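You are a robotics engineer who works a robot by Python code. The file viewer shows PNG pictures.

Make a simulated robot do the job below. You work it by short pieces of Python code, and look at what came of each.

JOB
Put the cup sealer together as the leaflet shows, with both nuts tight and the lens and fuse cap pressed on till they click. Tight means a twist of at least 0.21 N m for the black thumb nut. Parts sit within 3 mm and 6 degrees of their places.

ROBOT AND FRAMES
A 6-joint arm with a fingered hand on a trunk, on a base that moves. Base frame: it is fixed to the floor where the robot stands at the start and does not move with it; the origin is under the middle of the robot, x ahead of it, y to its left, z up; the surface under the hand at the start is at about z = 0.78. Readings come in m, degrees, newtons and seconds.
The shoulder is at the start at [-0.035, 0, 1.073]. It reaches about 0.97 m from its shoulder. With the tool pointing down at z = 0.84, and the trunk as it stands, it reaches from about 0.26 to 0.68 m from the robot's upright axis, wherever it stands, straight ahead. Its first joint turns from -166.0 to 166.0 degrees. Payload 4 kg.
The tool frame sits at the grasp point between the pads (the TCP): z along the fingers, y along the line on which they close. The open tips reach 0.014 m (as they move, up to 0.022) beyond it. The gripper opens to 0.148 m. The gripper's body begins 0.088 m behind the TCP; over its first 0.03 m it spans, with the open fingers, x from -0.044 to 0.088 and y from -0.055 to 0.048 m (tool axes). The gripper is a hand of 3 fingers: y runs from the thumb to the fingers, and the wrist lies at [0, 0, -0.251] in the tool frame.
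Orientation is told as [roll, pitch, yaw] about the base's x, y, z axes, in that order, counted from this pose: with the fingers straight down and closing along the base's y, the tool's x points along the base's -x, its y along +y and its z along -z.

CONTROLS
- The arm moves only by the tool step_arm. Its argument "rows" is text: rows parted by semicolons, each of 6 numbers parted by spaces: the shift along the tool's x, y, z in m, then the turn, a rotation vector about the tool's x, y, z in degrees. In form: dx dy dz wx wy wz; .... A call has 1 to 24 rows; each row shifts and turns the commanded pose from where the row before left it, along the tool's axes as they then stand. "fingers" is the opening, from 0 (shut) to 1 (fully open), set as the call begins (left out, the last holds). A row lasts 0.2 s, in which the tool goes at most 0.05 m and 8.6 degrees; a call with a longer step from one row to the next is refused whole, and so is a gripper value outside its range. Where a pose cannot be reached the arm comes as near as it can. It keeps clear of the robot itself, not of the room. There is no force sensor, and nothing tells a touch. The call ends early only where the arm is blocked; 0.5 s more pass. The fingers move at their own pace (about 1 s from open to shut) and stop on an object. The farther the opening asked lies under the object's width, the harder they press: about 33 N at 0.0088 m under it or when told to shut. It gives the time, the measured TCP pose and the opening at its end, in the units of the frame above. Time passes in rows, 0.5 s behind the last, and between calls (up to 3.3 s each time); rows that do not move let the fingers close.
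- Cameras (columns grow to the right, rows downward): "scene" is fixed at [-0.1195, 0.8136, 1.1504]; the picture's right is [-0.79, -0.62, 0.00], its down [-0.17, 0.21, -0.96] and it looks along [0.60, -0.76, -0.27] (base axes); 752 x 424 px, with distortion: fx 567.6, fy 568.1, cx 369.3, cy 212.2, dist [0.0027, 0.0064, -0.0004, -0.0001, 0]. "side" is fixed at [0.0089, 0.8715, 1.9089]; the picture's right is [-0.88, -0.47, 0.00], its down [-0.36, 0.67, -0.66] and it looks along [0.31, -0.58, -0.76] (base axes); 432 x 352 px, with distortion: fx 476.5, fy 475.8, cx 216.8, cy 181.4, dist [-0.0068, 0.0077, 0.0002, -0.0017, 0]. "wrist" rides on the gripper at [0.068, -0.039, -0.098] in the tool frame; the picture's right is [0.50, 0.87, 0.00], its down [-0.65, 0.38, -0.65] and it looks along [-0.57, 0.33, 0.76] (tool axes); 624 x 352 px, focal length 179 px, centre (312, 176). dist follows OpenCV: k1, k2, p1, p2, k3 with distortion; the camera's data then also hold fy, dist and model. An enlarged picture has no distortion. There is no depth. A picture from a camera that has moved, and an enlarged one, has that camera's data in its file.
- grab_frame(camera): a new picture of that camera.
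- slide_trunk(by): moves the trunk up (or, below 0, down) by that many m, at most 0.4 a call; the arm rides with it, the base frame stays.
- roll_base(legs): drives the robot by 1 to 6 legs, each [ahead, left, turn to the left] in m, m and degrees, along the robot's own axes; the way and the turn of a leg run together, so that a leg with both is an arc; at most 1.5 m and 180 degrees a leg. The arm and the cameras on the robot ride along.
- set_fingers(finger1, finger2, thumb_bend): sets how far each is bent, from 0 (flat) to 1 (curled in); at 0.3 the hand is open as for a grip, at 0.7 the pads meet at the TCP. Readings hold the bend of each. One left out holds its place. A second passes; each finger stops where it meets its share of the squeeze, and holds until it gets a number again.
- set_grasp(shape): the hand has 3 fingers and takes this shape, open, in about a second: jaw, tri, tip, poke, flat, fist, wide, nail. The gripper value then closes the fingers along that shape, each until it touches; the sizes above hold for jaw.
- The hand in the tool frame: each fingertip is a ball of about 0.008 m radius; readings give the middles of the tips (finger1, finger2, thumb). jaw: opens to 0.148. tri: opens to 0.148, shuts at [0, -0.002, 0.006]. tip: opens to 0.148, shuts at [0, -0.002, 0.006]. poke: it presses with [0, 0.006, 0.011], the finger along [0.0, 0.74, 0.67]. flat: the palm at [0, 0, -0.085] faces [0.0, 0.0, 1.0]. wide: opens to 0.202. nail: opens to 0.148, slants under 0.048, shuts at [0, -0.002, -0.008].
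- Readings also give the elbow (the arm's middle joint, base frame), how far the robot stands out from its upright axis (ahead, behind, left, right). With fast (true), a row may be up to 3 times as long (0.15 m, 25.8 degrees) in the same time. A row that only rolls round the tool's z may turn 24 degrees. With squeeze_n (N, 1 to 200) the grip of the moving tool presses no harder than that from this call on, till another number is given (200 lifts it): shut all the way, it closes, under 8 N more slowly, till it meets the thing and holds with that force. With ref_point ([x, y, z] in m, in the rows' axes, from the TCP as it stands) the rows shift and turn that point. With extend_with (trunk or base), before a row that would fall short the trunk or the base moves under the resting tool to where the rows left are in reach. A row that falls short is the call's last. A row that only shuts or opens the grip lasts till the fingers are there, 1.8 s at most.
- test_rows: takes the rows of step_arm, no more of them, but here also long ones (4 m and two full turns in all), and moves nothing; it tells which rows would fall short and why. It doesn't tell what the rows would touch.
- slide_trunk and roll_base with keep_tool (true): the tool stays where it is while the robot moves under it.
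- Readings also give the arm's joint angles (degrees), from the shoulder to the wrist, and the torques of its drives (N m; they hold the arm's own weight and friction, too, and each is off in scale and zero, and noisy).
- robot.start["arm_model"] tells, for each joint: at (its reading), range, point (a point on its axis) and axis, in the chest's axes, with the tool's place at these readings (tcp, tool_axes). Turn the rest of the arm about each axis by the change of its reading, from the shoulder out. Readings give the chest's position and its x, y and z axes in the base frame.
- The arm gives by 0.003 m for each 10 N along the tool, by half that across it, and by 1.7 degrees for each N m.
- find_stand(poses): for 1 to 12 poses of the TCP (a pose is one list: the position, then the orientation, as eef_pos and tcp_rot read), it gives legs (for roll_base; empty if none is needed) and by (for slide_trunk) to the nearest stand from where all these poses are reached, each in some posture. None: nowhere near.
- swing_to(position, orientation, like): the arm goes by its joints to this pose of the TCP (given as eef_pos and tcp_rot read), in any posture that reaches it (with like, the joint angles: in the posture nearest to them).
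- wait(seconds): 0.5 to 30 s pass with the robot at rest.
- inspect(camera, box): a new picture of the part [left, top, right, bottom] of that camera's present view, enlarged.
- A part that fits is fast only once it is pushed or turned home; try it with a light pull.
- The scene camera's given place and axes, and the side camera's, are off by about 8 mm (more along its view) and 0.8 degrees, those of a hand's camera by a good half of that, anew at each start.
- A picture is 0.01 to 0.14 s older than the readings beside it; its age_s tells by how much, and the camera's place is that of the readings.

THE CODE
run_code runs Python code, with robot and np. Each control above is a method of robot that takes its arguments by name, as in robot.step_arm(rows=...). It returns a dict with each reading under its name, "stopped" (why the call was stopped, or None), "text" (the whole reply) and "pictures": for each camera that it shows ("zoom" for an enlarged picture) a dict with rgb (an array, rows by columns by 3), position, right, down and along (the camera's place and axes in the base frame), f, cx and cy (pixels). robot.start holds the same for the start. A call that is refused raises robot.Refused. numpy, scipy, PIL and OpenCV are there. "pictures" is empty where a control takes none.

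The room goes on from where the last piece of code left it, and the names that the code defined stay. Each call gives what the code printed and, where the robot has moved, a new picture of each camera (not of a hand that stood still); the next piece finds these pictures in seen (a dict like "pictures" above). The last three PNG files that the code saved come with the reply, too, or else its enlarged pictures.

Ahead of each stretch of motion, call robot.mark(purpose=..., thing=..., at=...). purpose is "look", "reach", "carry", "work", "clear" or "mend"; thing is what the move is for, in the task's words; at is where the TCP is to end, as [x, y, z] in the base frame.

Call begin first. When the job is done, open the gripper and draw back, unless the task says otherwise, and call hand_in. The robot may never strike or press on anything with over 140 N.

Request:
begin()

```text
The code runs in /workdir/runs/start0.
time_s: 0.0
eef_pos: [0.4181, -0.139, 1.0771]
tcp_rot: [0.0, 0.0, 0.0]
finger_gap: 0.148
shape: jaw
bend: [0.3, 0.3, 0.3]
fingertips: [[0.0708, 0.0414, 0.0052], [-0.0707, 0.0409, 0.0051], [0.0002, -0.0811, 0.0062]]
joint angles: [18.9, 6.6, 0.0, 96.2, 3.4, 68.0, -109.9]
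joint torques: [2.2, -15.65, 0.22, -5.8, 0.11, 0.02, -0.04]
elbow: [0.1039, -0.025, 1.4208]
trunk travel left (down, up): [-0.225, 0.092]
robot x, y, heading: [0.0013, -0.0032, 0.1]
stands out: [0.501, 0.302, 0.352, 0.26]
chest position: [-0.0645, -0.0011, 1.0785]
chest axes: [[0.9857, 0.0, -0.1686], [0.0, 1.0, 0.0], [0.1686, 0.0, 0.9857]]
at 0 s; pictures: scene, wrist, side
```

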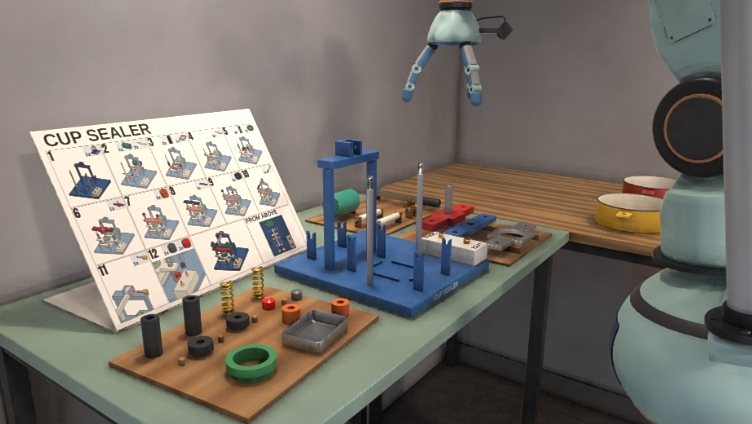

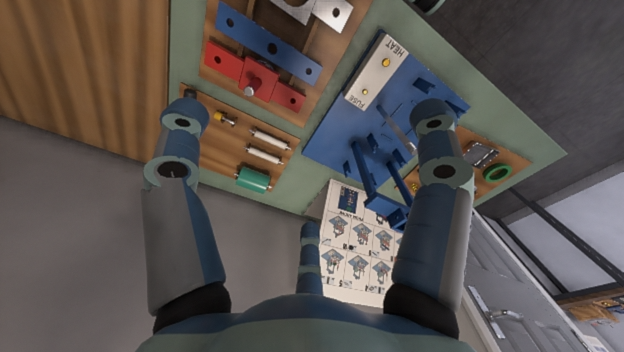

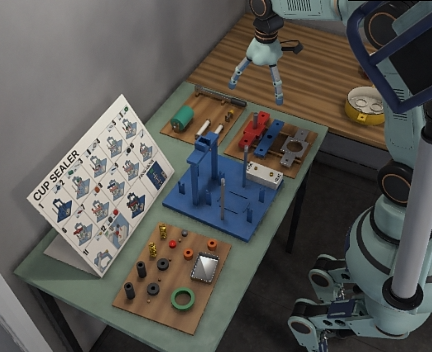

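```python
import time
print(robot.start.keys())
print(robot.start['arm_model'])
from PIL import Image
def save(p,name,scale=1):
    im=Image.fromarray(p['rgb'])
    if scale!=1: im=im.resize((int(im.width*scale),int(im.height*scale)),Image.LANCZOS)
    im.save(name)
r=robot.inspect(camera='scene',box=[30,110,170,240]); z=r['pictures']['zoom']; print({k:v for k,v in z.items() if k!='rgb'}, z['rgb'].shape); save(z,'a.png')
r=robot.inspect(camera='scene',box=[160,105,310,235]); save(r['pictures']['zoom'],'b.png')
r=robot.inspect(camera='scene',box=[70,200,230,335]); save(r['pictures']['zoom'],'c.png')
```

```text
dict_keys(['stopped', 'text', 'time_s', 'eef_pos', 'tcp_rot', 'finger_gap', 'shape', 'bend', 'fingertips', 'joint angles', 'joint torques', 'elbow', 'trunk travel left (down, up)', 'robot x, y, heading', 'stands out', 'chest position', 'chest axes', 'pictures', 'arm_model'])
{'at': [18.93, 6.62, 0.0, 96.17, 3.39, 68.03, -109.95], 'range': [[-164.0, 164.0], [-84.0, 118.0], [0.0, 0.0], [2.0, 147.0], [-164.0, 164.0], [-115.0, 115.0], [-172.0, 172.0]], 'point': [[0.03, 0.0, -0.1675], [0.03, 0.0, 0.0], [0.0423, -0.0042, 0.1116], [0.1066, -0.0263, 0.3675], [0.2165, -0.064, 0.3801], [0.4333, -0.1383, 0.3281], [0.4452, -0.1383, 0.2591]], 'axis': [[0.0, 0.0, -1.0], [0.3244, 0.9459, 0.0], [0.0, 0.0, 0.0], [0.3244, 0.9459, 0.0], [0.9224, -0.3164, -0.2214], [0.3362, 0.94, 0.0576], [0.169, -0.0001, -0.9856]], 'slides': [False, False, False, False, False, False, False], 'tcp': [0.4757, -0.1383, 0.081], 'tool_axes': [[-0.9856, -0.0001, -0.169], [-0.0001, 1.0, -0.0001], [0.169, -0.0001, -0.9856]]}
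{'position': array([-0.1195,  0.8136,  1.1504]), 'right': array([-0.7854, -0.619 ,  0.    ]), 'down': array([-0.1663,  0.211 , -0.9632]), 'along': array([ 0.5962, -0.7565, -0.2687]), 'f': 1839.2, 'cx': 1244.6, 'cy': 330.3, 'age_s': 0.095} (421, 752, 3)
at 0 s; pictures: a.png, b.png, c.png
```

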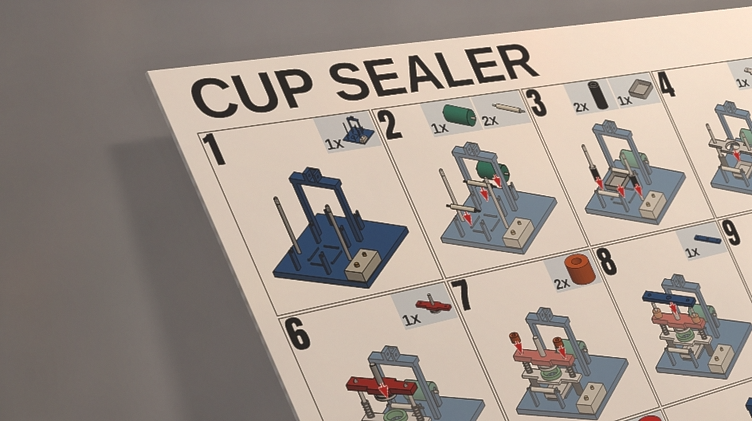

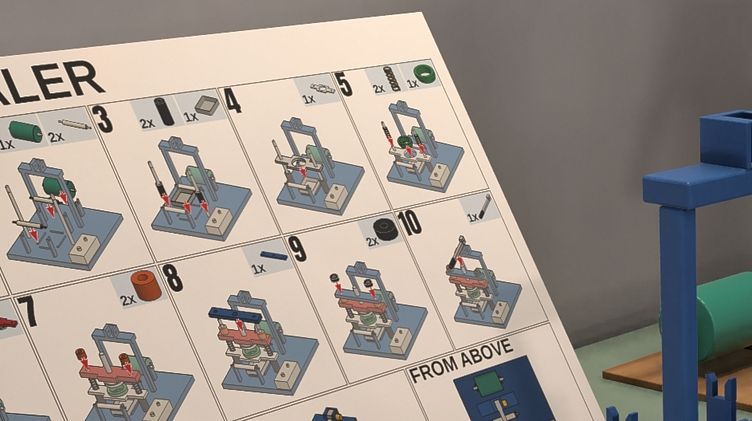

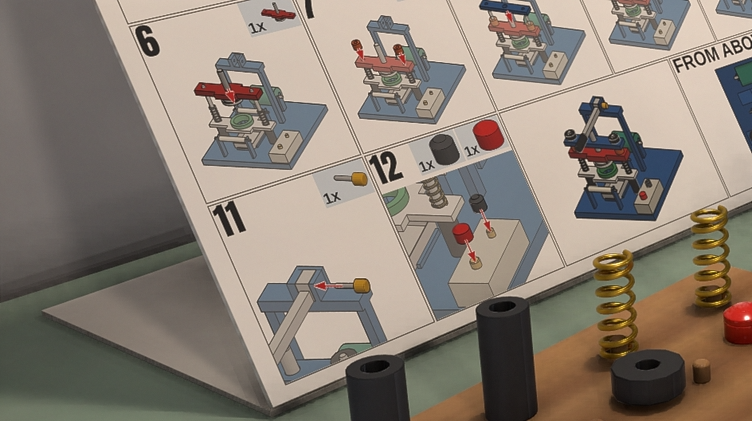

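```python
def zoom(cam,box,name=None,scale=1):
    r=robot.inspect(camera=cam,box=box); z=r['pictures']['zoom']
    if name: save(z,name,scale)
    return z
zoom('scene',[85,135,185,195],'a.png',1.6)
zoom('scene',[170,120,270,180],'b.png',1.6)
zoom('scene',[85,185,185,255],'c.png',1.6)
```

```text
at 0 s; pictures: a.png, b.png, c.png
```

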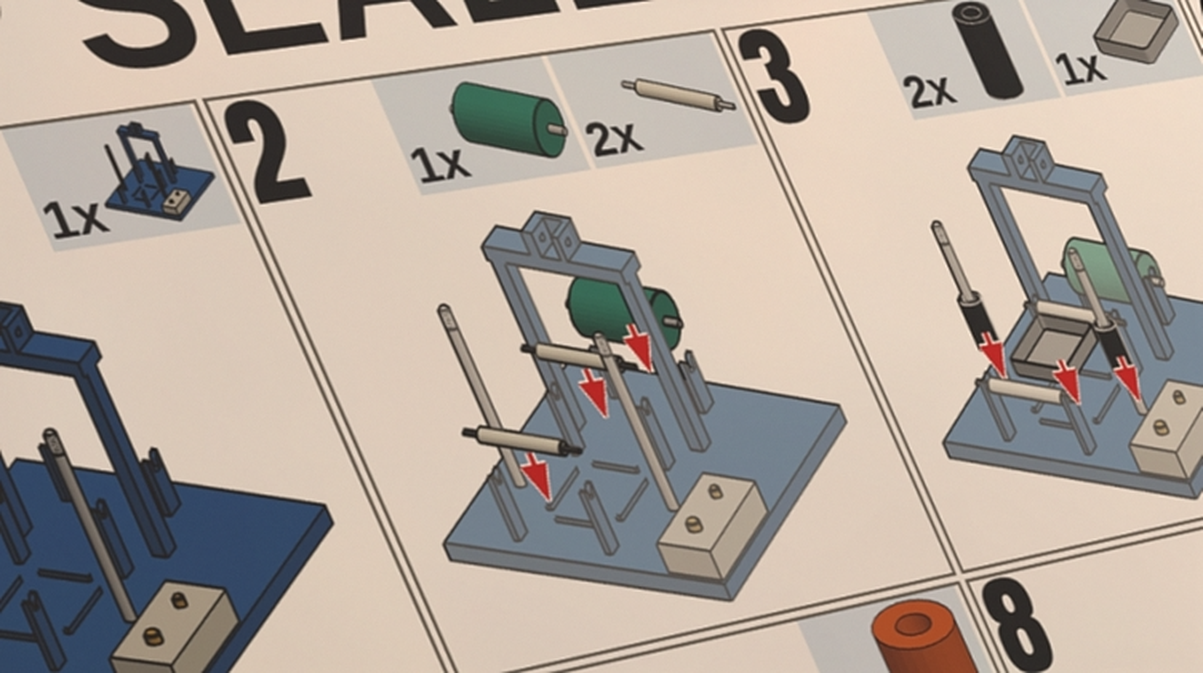

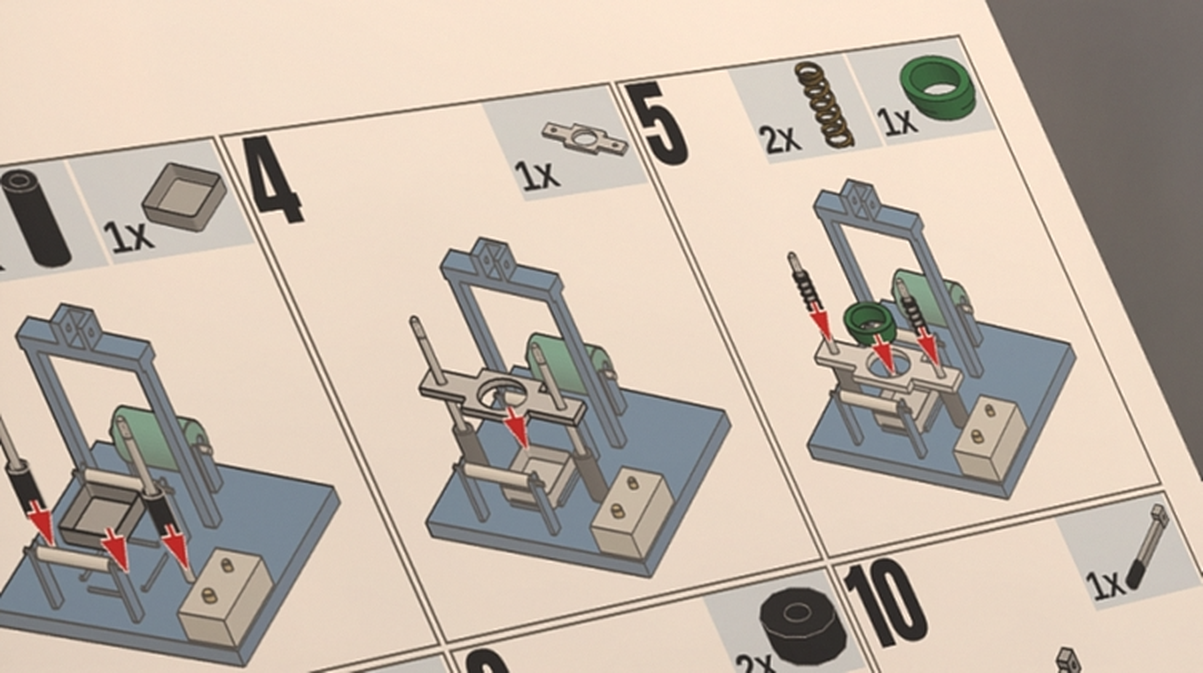

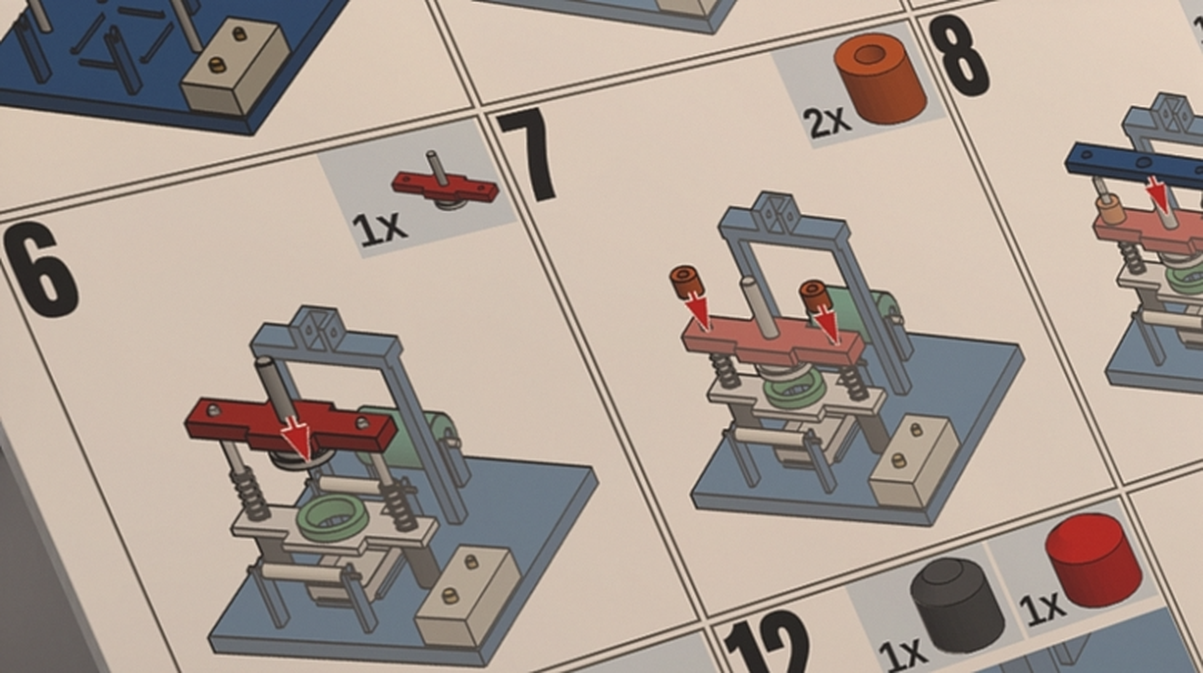

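```python
zoom('scene',[180,165,290,225],'a.png',1.6)
zoom('scene',[200,205,310,280],'b.png',1.6)
zoom('scene',[95,240,215,315],'c.png',1.6)
```

```text
at 0 s; pictures: a.png, b.png, c.png
```

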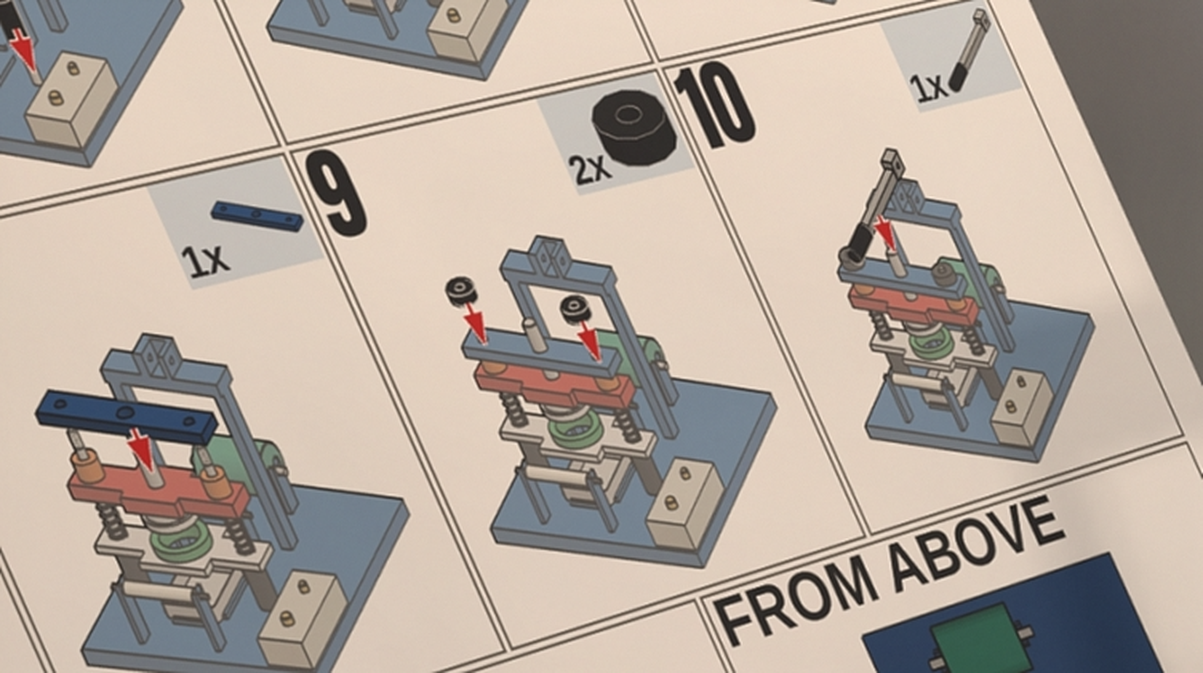

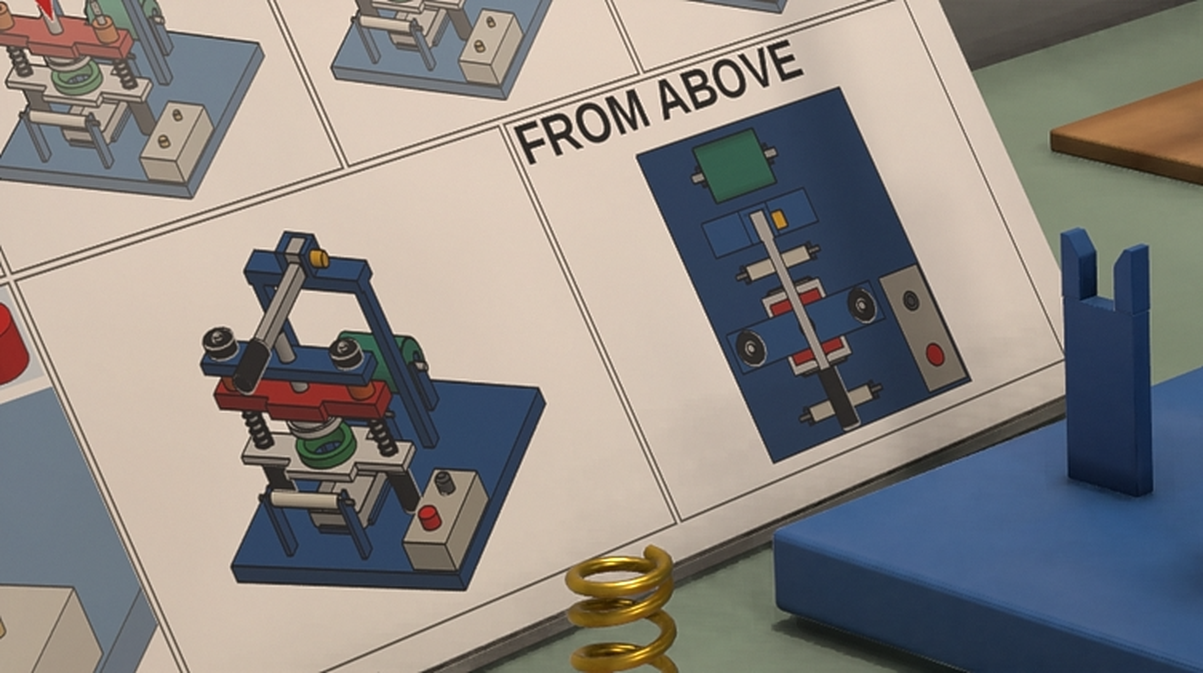

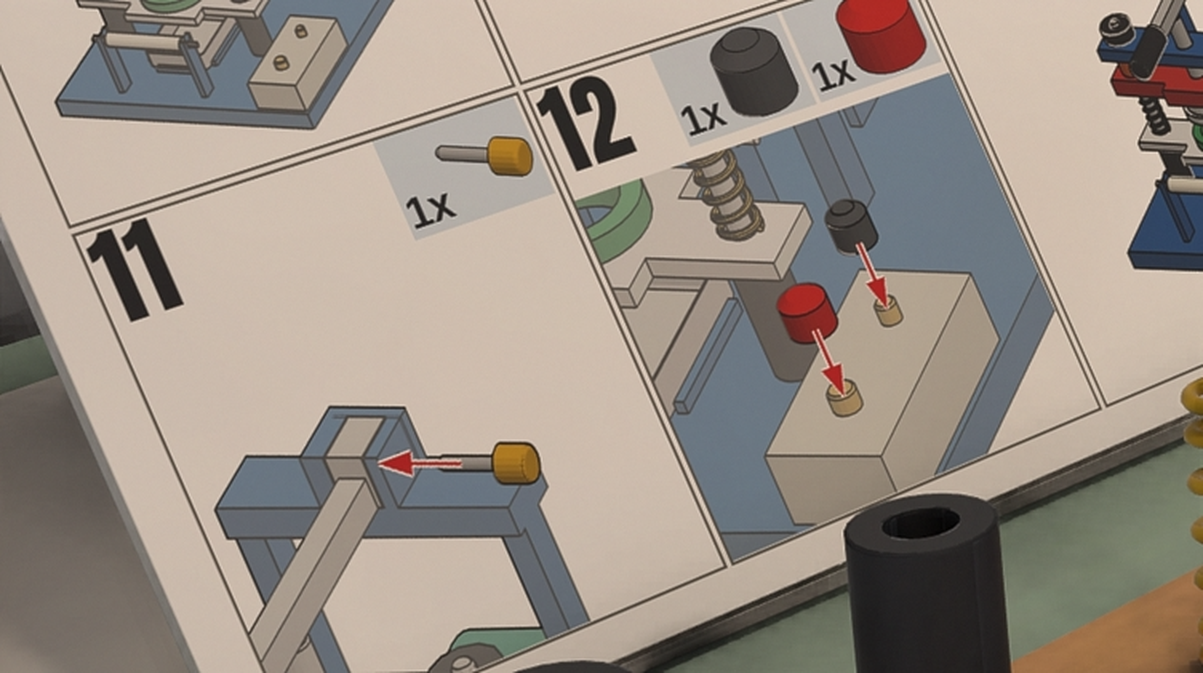

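```python
zoom('scene',[125,255,265,390],'a.png',1.6)
zoom('scene',[230,265,370,380],'b.png',1.6)
zoom('scene',[280,130,500,320],'c.png',1.6)
```

```text
at 0 s; pictures: a.png, b.png, c.png
```

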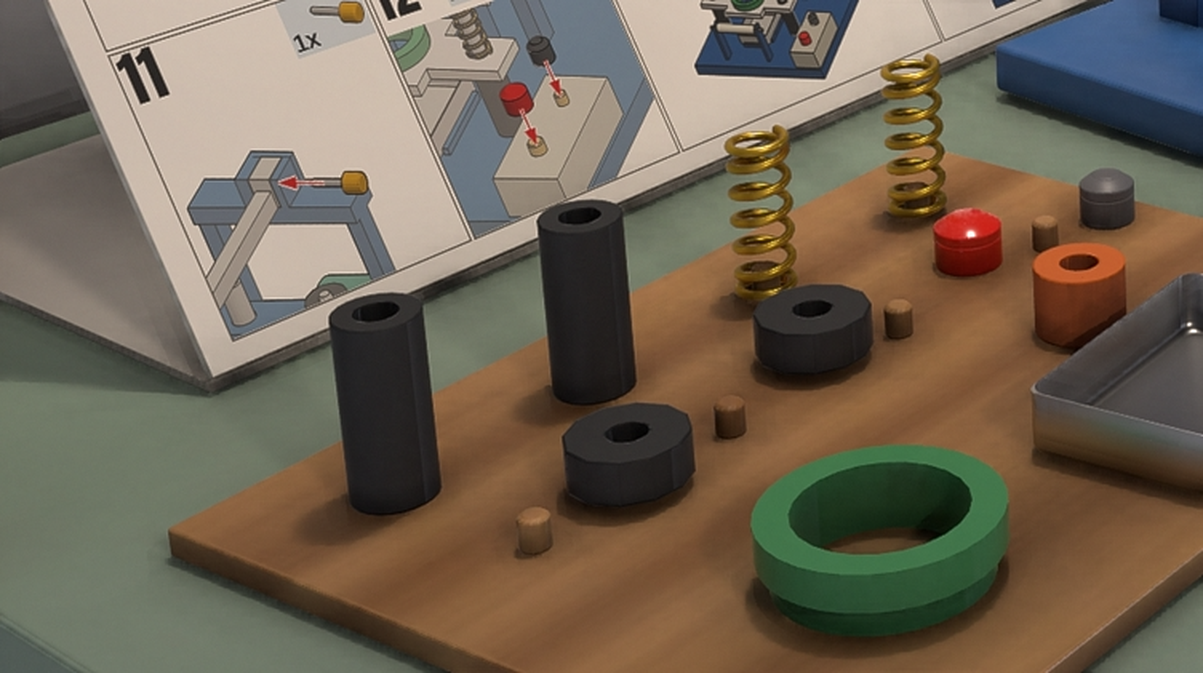

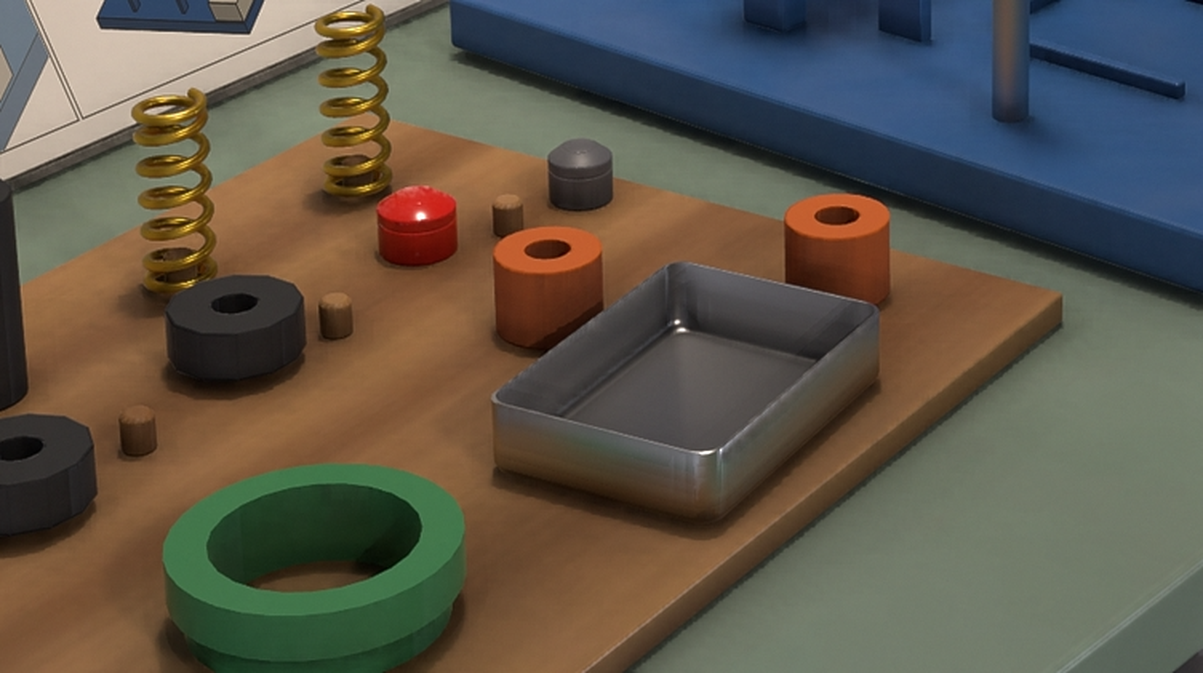

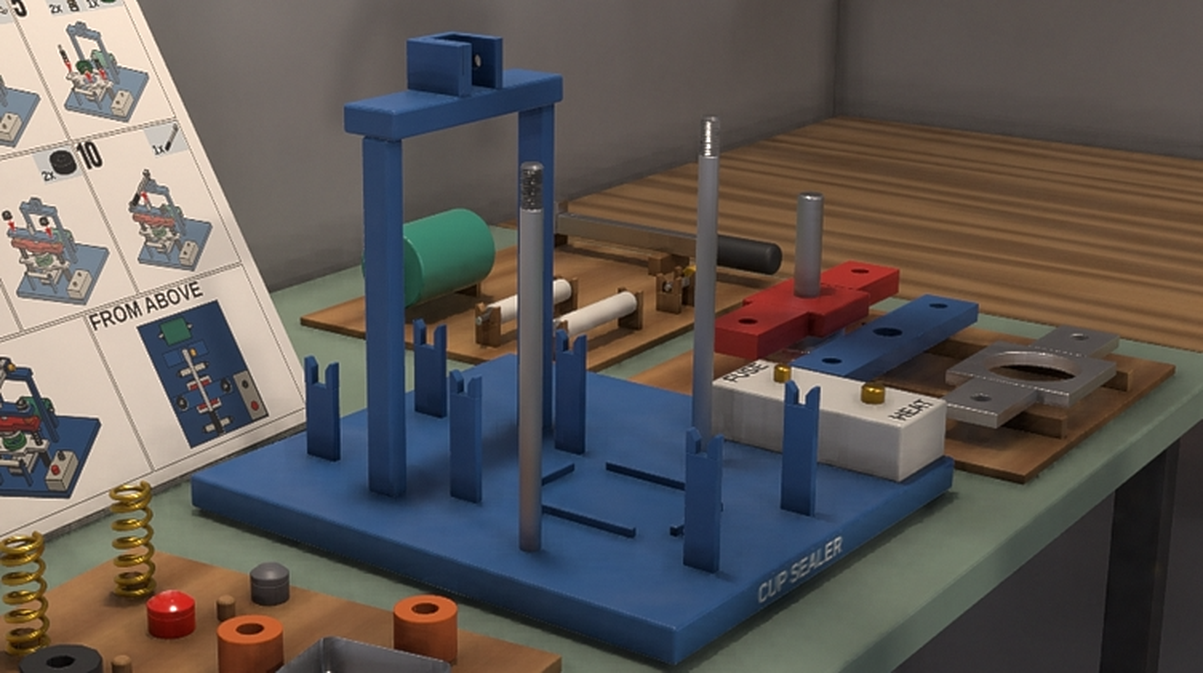

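```python
zoom('wrist',[170,0,380,120],'a.png',2)
zoom('wrist',[170,80,350,200],'b.png',2)
zoom('wrist',[290,20,530,220],'c.png',2)
```

```text
at 0 s; pictures: a.png, b.png, c.png
```

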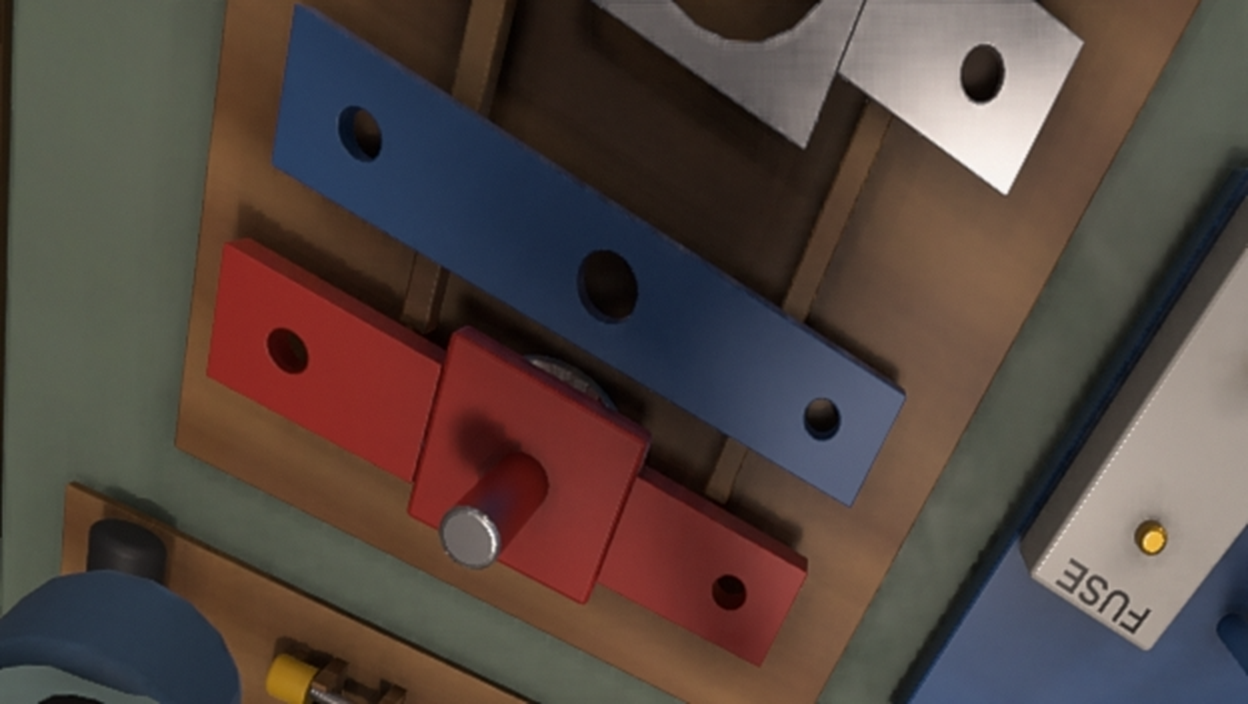

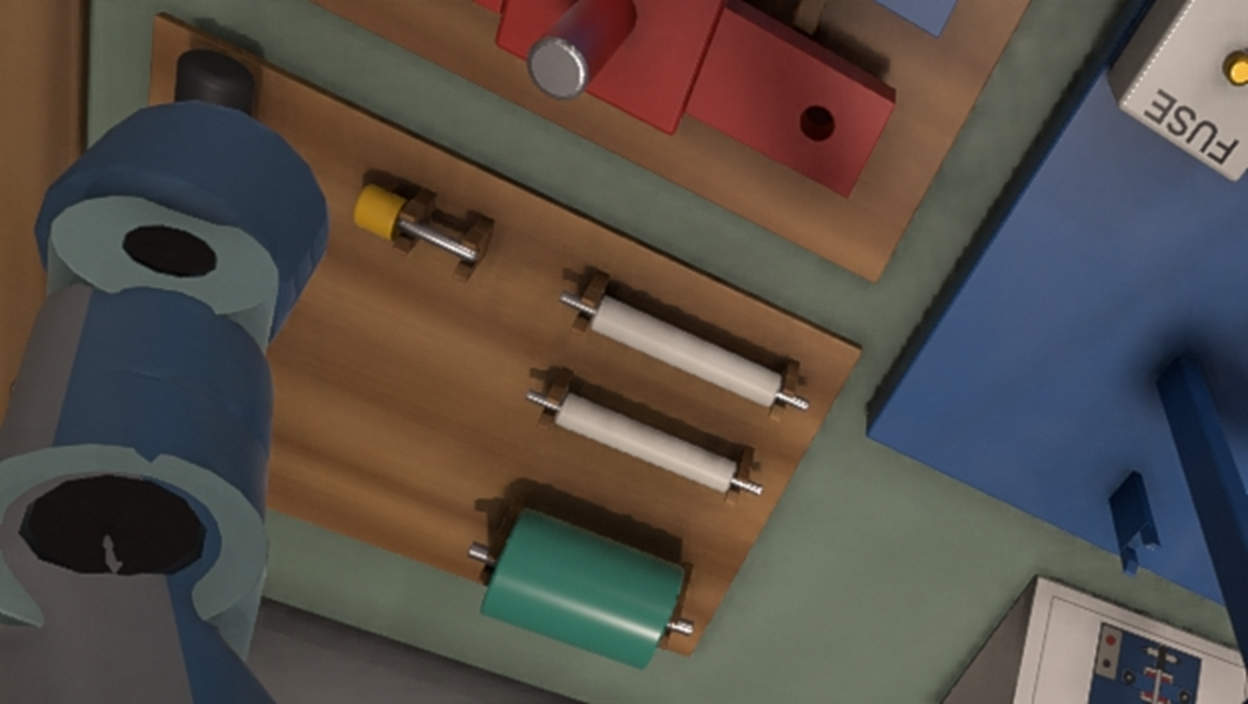

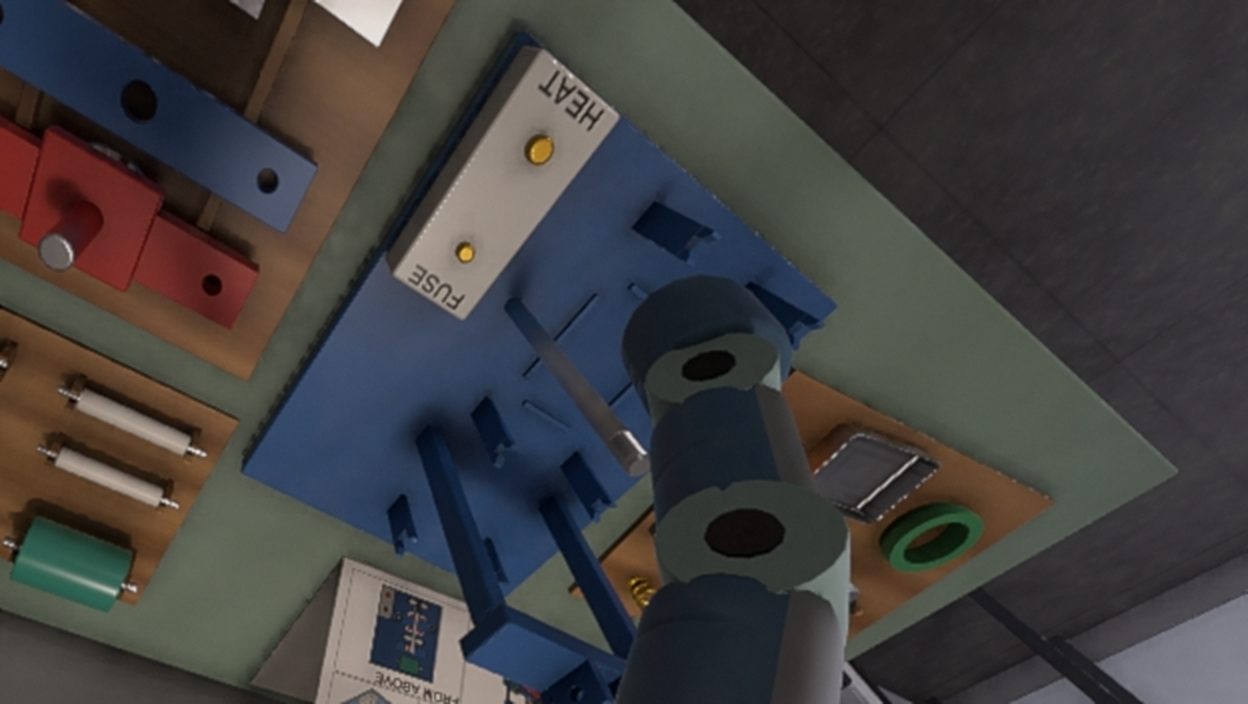

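```python
zoom('side',[155,75,255,155],'a.png',2.5)
zoom('side',[220,100,325,185],'b.png',2.5)
zoom('side',[110,215,240,335],'c.png',2.5)
```

```text
at 0 s; pictures: a.png, b.png, c.png
```

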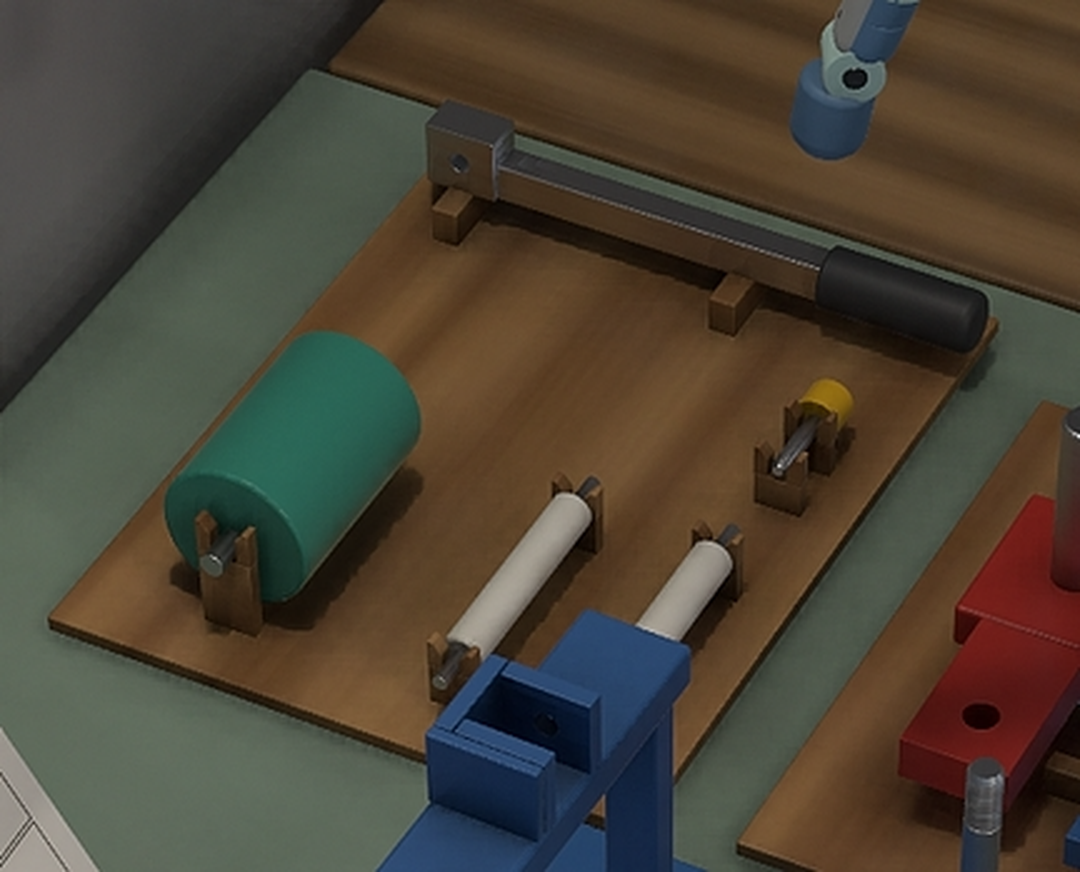

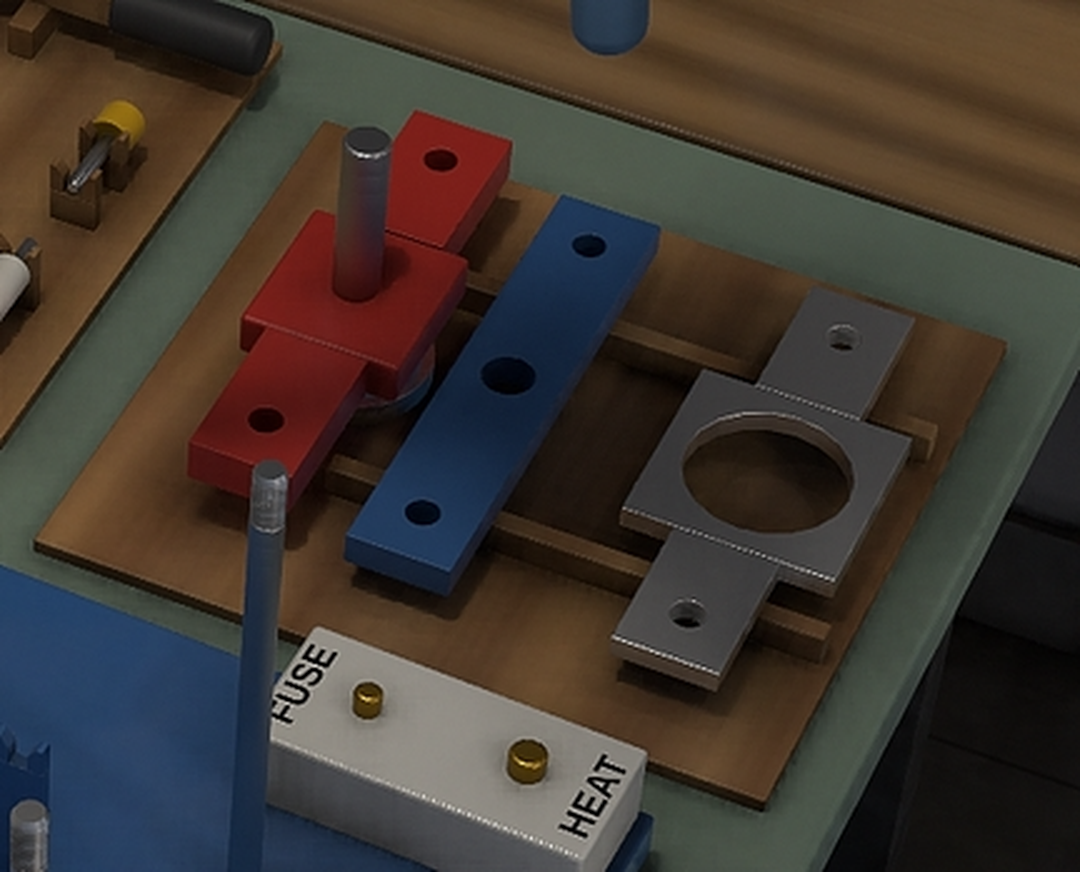

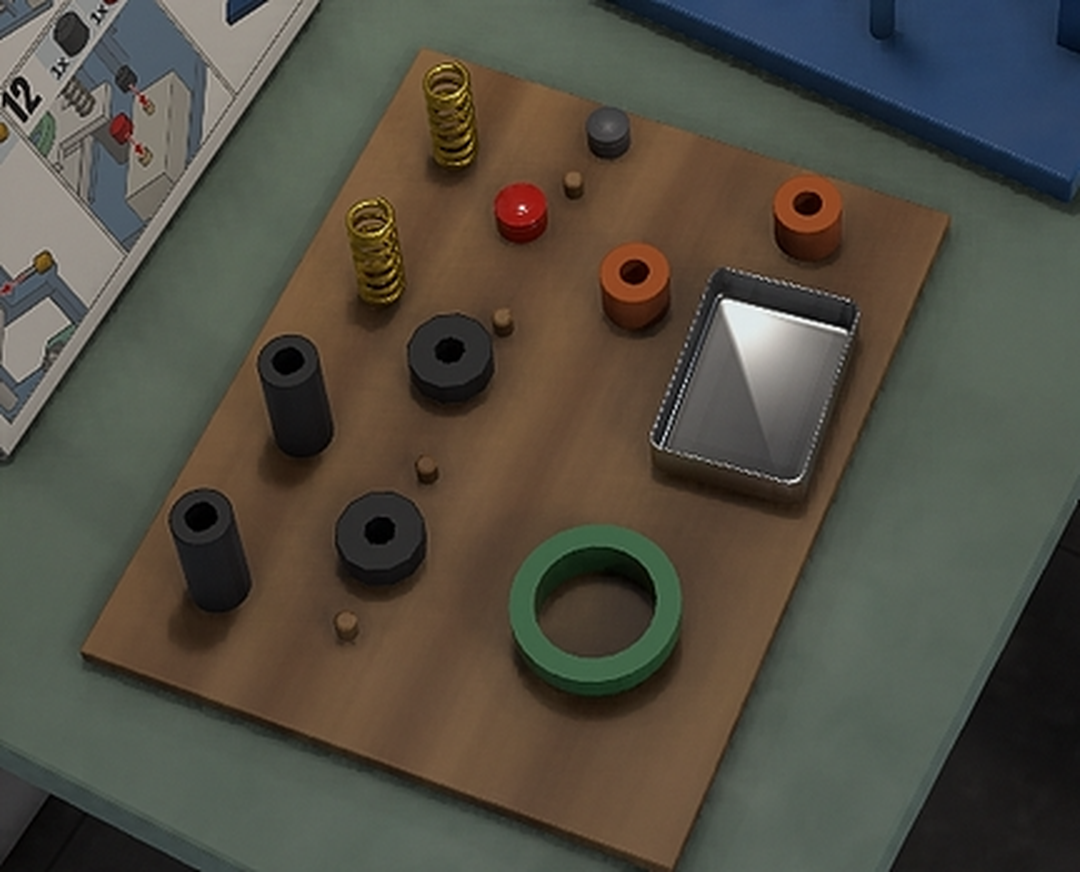

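```python
import cv2, pickle
from scipy.spatial.transform import Rotation as Rot
from scipy.optimize import least_squares
SIZE={'scene':(752,424),'side':(432,352),'wrist':(624,352)}
NOM={'scene':(567.6,369.3,212.2),'side':(476.5,216.8,181.4),'wrist':(179.,312.,176.)}
t=time.time()
z=zoom('scene',[100,100,225,170]); print({k:v for k,v in z.items() if k!='rgb'}, z['rgb'].shape,time.time()-t)
z=zoom('side',[100,100,172,158]); print({k:v for k,v in z.items() if k!='rgb'}, z['rgb'].shape)
z=zoom('wrist',[100,100,204,158]); print({k:v for k,v in z.items() if k!='rgb'}, z['rgb'].shape)
for c in SIZE:
    print({k:v for k,v in robot.start['pictures'][c].items() if k!='rgb'})
print(robot.start['text'])
zoom('scene',[380,0,530,115],'a.png',1.6)
zoom('side',[220,0,320,110],'b.png',2.5)
```

```text
{'position': array([-0.1195,  0.8136,  1.1504]), 'right': array([-0.7854, -0.619 ,  0.    ]), 'down': array([-0.1663,  0.211 , -0.9632]), 'along': array([ 0.5962, -0.7565, -0.2687]), 'f': 3415.0, 'cx': 1618.8, 'cy': 673.7, 'age_s': 0.095} (421, 752, 3) 1.337179183959961
{'position': array([0.0089, 0.8715, 1.9089]), 'right': array([-0.8825, -0.4703,  0.    ]), 'down': array([-0.3553,  0.6668, -0.6551]), 'along': array([ 0.3081, -0.5781, -0.7555]), 'f': 2861.8, 'cx': 700.9, 'cy': 489.8, 'age_s': 0.091} (349, 432, 3)
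{'position': array([ 0.3493, -0.1788,  1.175 ]), 'right': array([-5.002e-01,  8.659e-01,  8.000e-04]), 'down': array([0.6547, 0.3776, 0.6548]), 'along': array([ 0.5667,  0.328 , -0.7558]), 'f': 1073.4, 'cx': 1272.0, 'cy': 458.0, 'age_s': 0.069} (352, 624, 3)
{'position': array([-0.1195,  0.8136,  1.1504]), 'right': array([-0.7854, -0.619 ,  0.    ]), 'down': array([-0.1663,  0.211 , -0.9632]), 'along': array([ 0.5962, -0.7565, -0.2687]), 'f': 567.6, 'cx': 369.3, 'cy': 212.2, 'fy': 568.1, 'dist': array([ 0.0027,  0.0064, -0.0004, -0.0001,  0.    ]), 'model': 'radial', 'age_s': 0.095}
{'position': array([0.0089, 0.8715, 1.9089]), 'right': array([-0.8825, -0.4703,  0.    ]), 'down': array([-0.3553,  0.6668, -0.6551]), 'along': array([ 0.3081, -0.5781, -0.7555]), 'f': 476.5, 'cx': 216.8, 'cy': 181.4, 'fy': 475.8, 'dist': array([-0.0068,  0.0077,  0.0002, -0.0017,  0.    ]), 'model': 'radial', 'age_s': 0.091}
{'position': array([ 0.3493, -0.1788,  1.175 ]), 'right': array([-5.002e-01,  8.659e-01,  8.000e-04]), 'down': array([0.6547, 0.3776, 0.6548]), 'along': array([ 0.5667,  0.328 , -0.7558]), 'f': 178.9, 'cx': 312.0, 'cy': 176.0, 'age_s': 0.069}
time_s: 0.0
eef_pos: [0.4181, -0.139, 1.0771]
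tcp_rot: [0.0, 0.0, 0.0]
finger_gap: 0.148
shape: jaw
bend: [0.3, 0.3, 0.3]
fingertips: [[0.0708, 0.0414, 0.0052], [-0.0707, 0.0409, 0.0051], [0.0002, -0.0811, 0.0062]]
joint angles: [18.9, 6.6, 0.0, 96.2, 3.4, 68.0, -109.9]
joint torques: [2.2, -15.65, 0.22, -5.8, 0.11, 0.02, -0.04]
elbow: [0.1039, -0.025, 1.4208]
trunk travel left (down, up): [-0.225, 0.092]
robot x, y, heading: [0.0013, -0.0032, 0.1]
stands out: [0.501, 0.302, 0.352, 0.26]
chest position: [-0.0645, -0.0011, 1.0785]
chest axes: [[0.9857, 0.0, -0.1686], [0.0, 1.0, 0.0], [0.1686, 0.0, 0.9857]]
at 0 s; pictures: a.png, b.png
```

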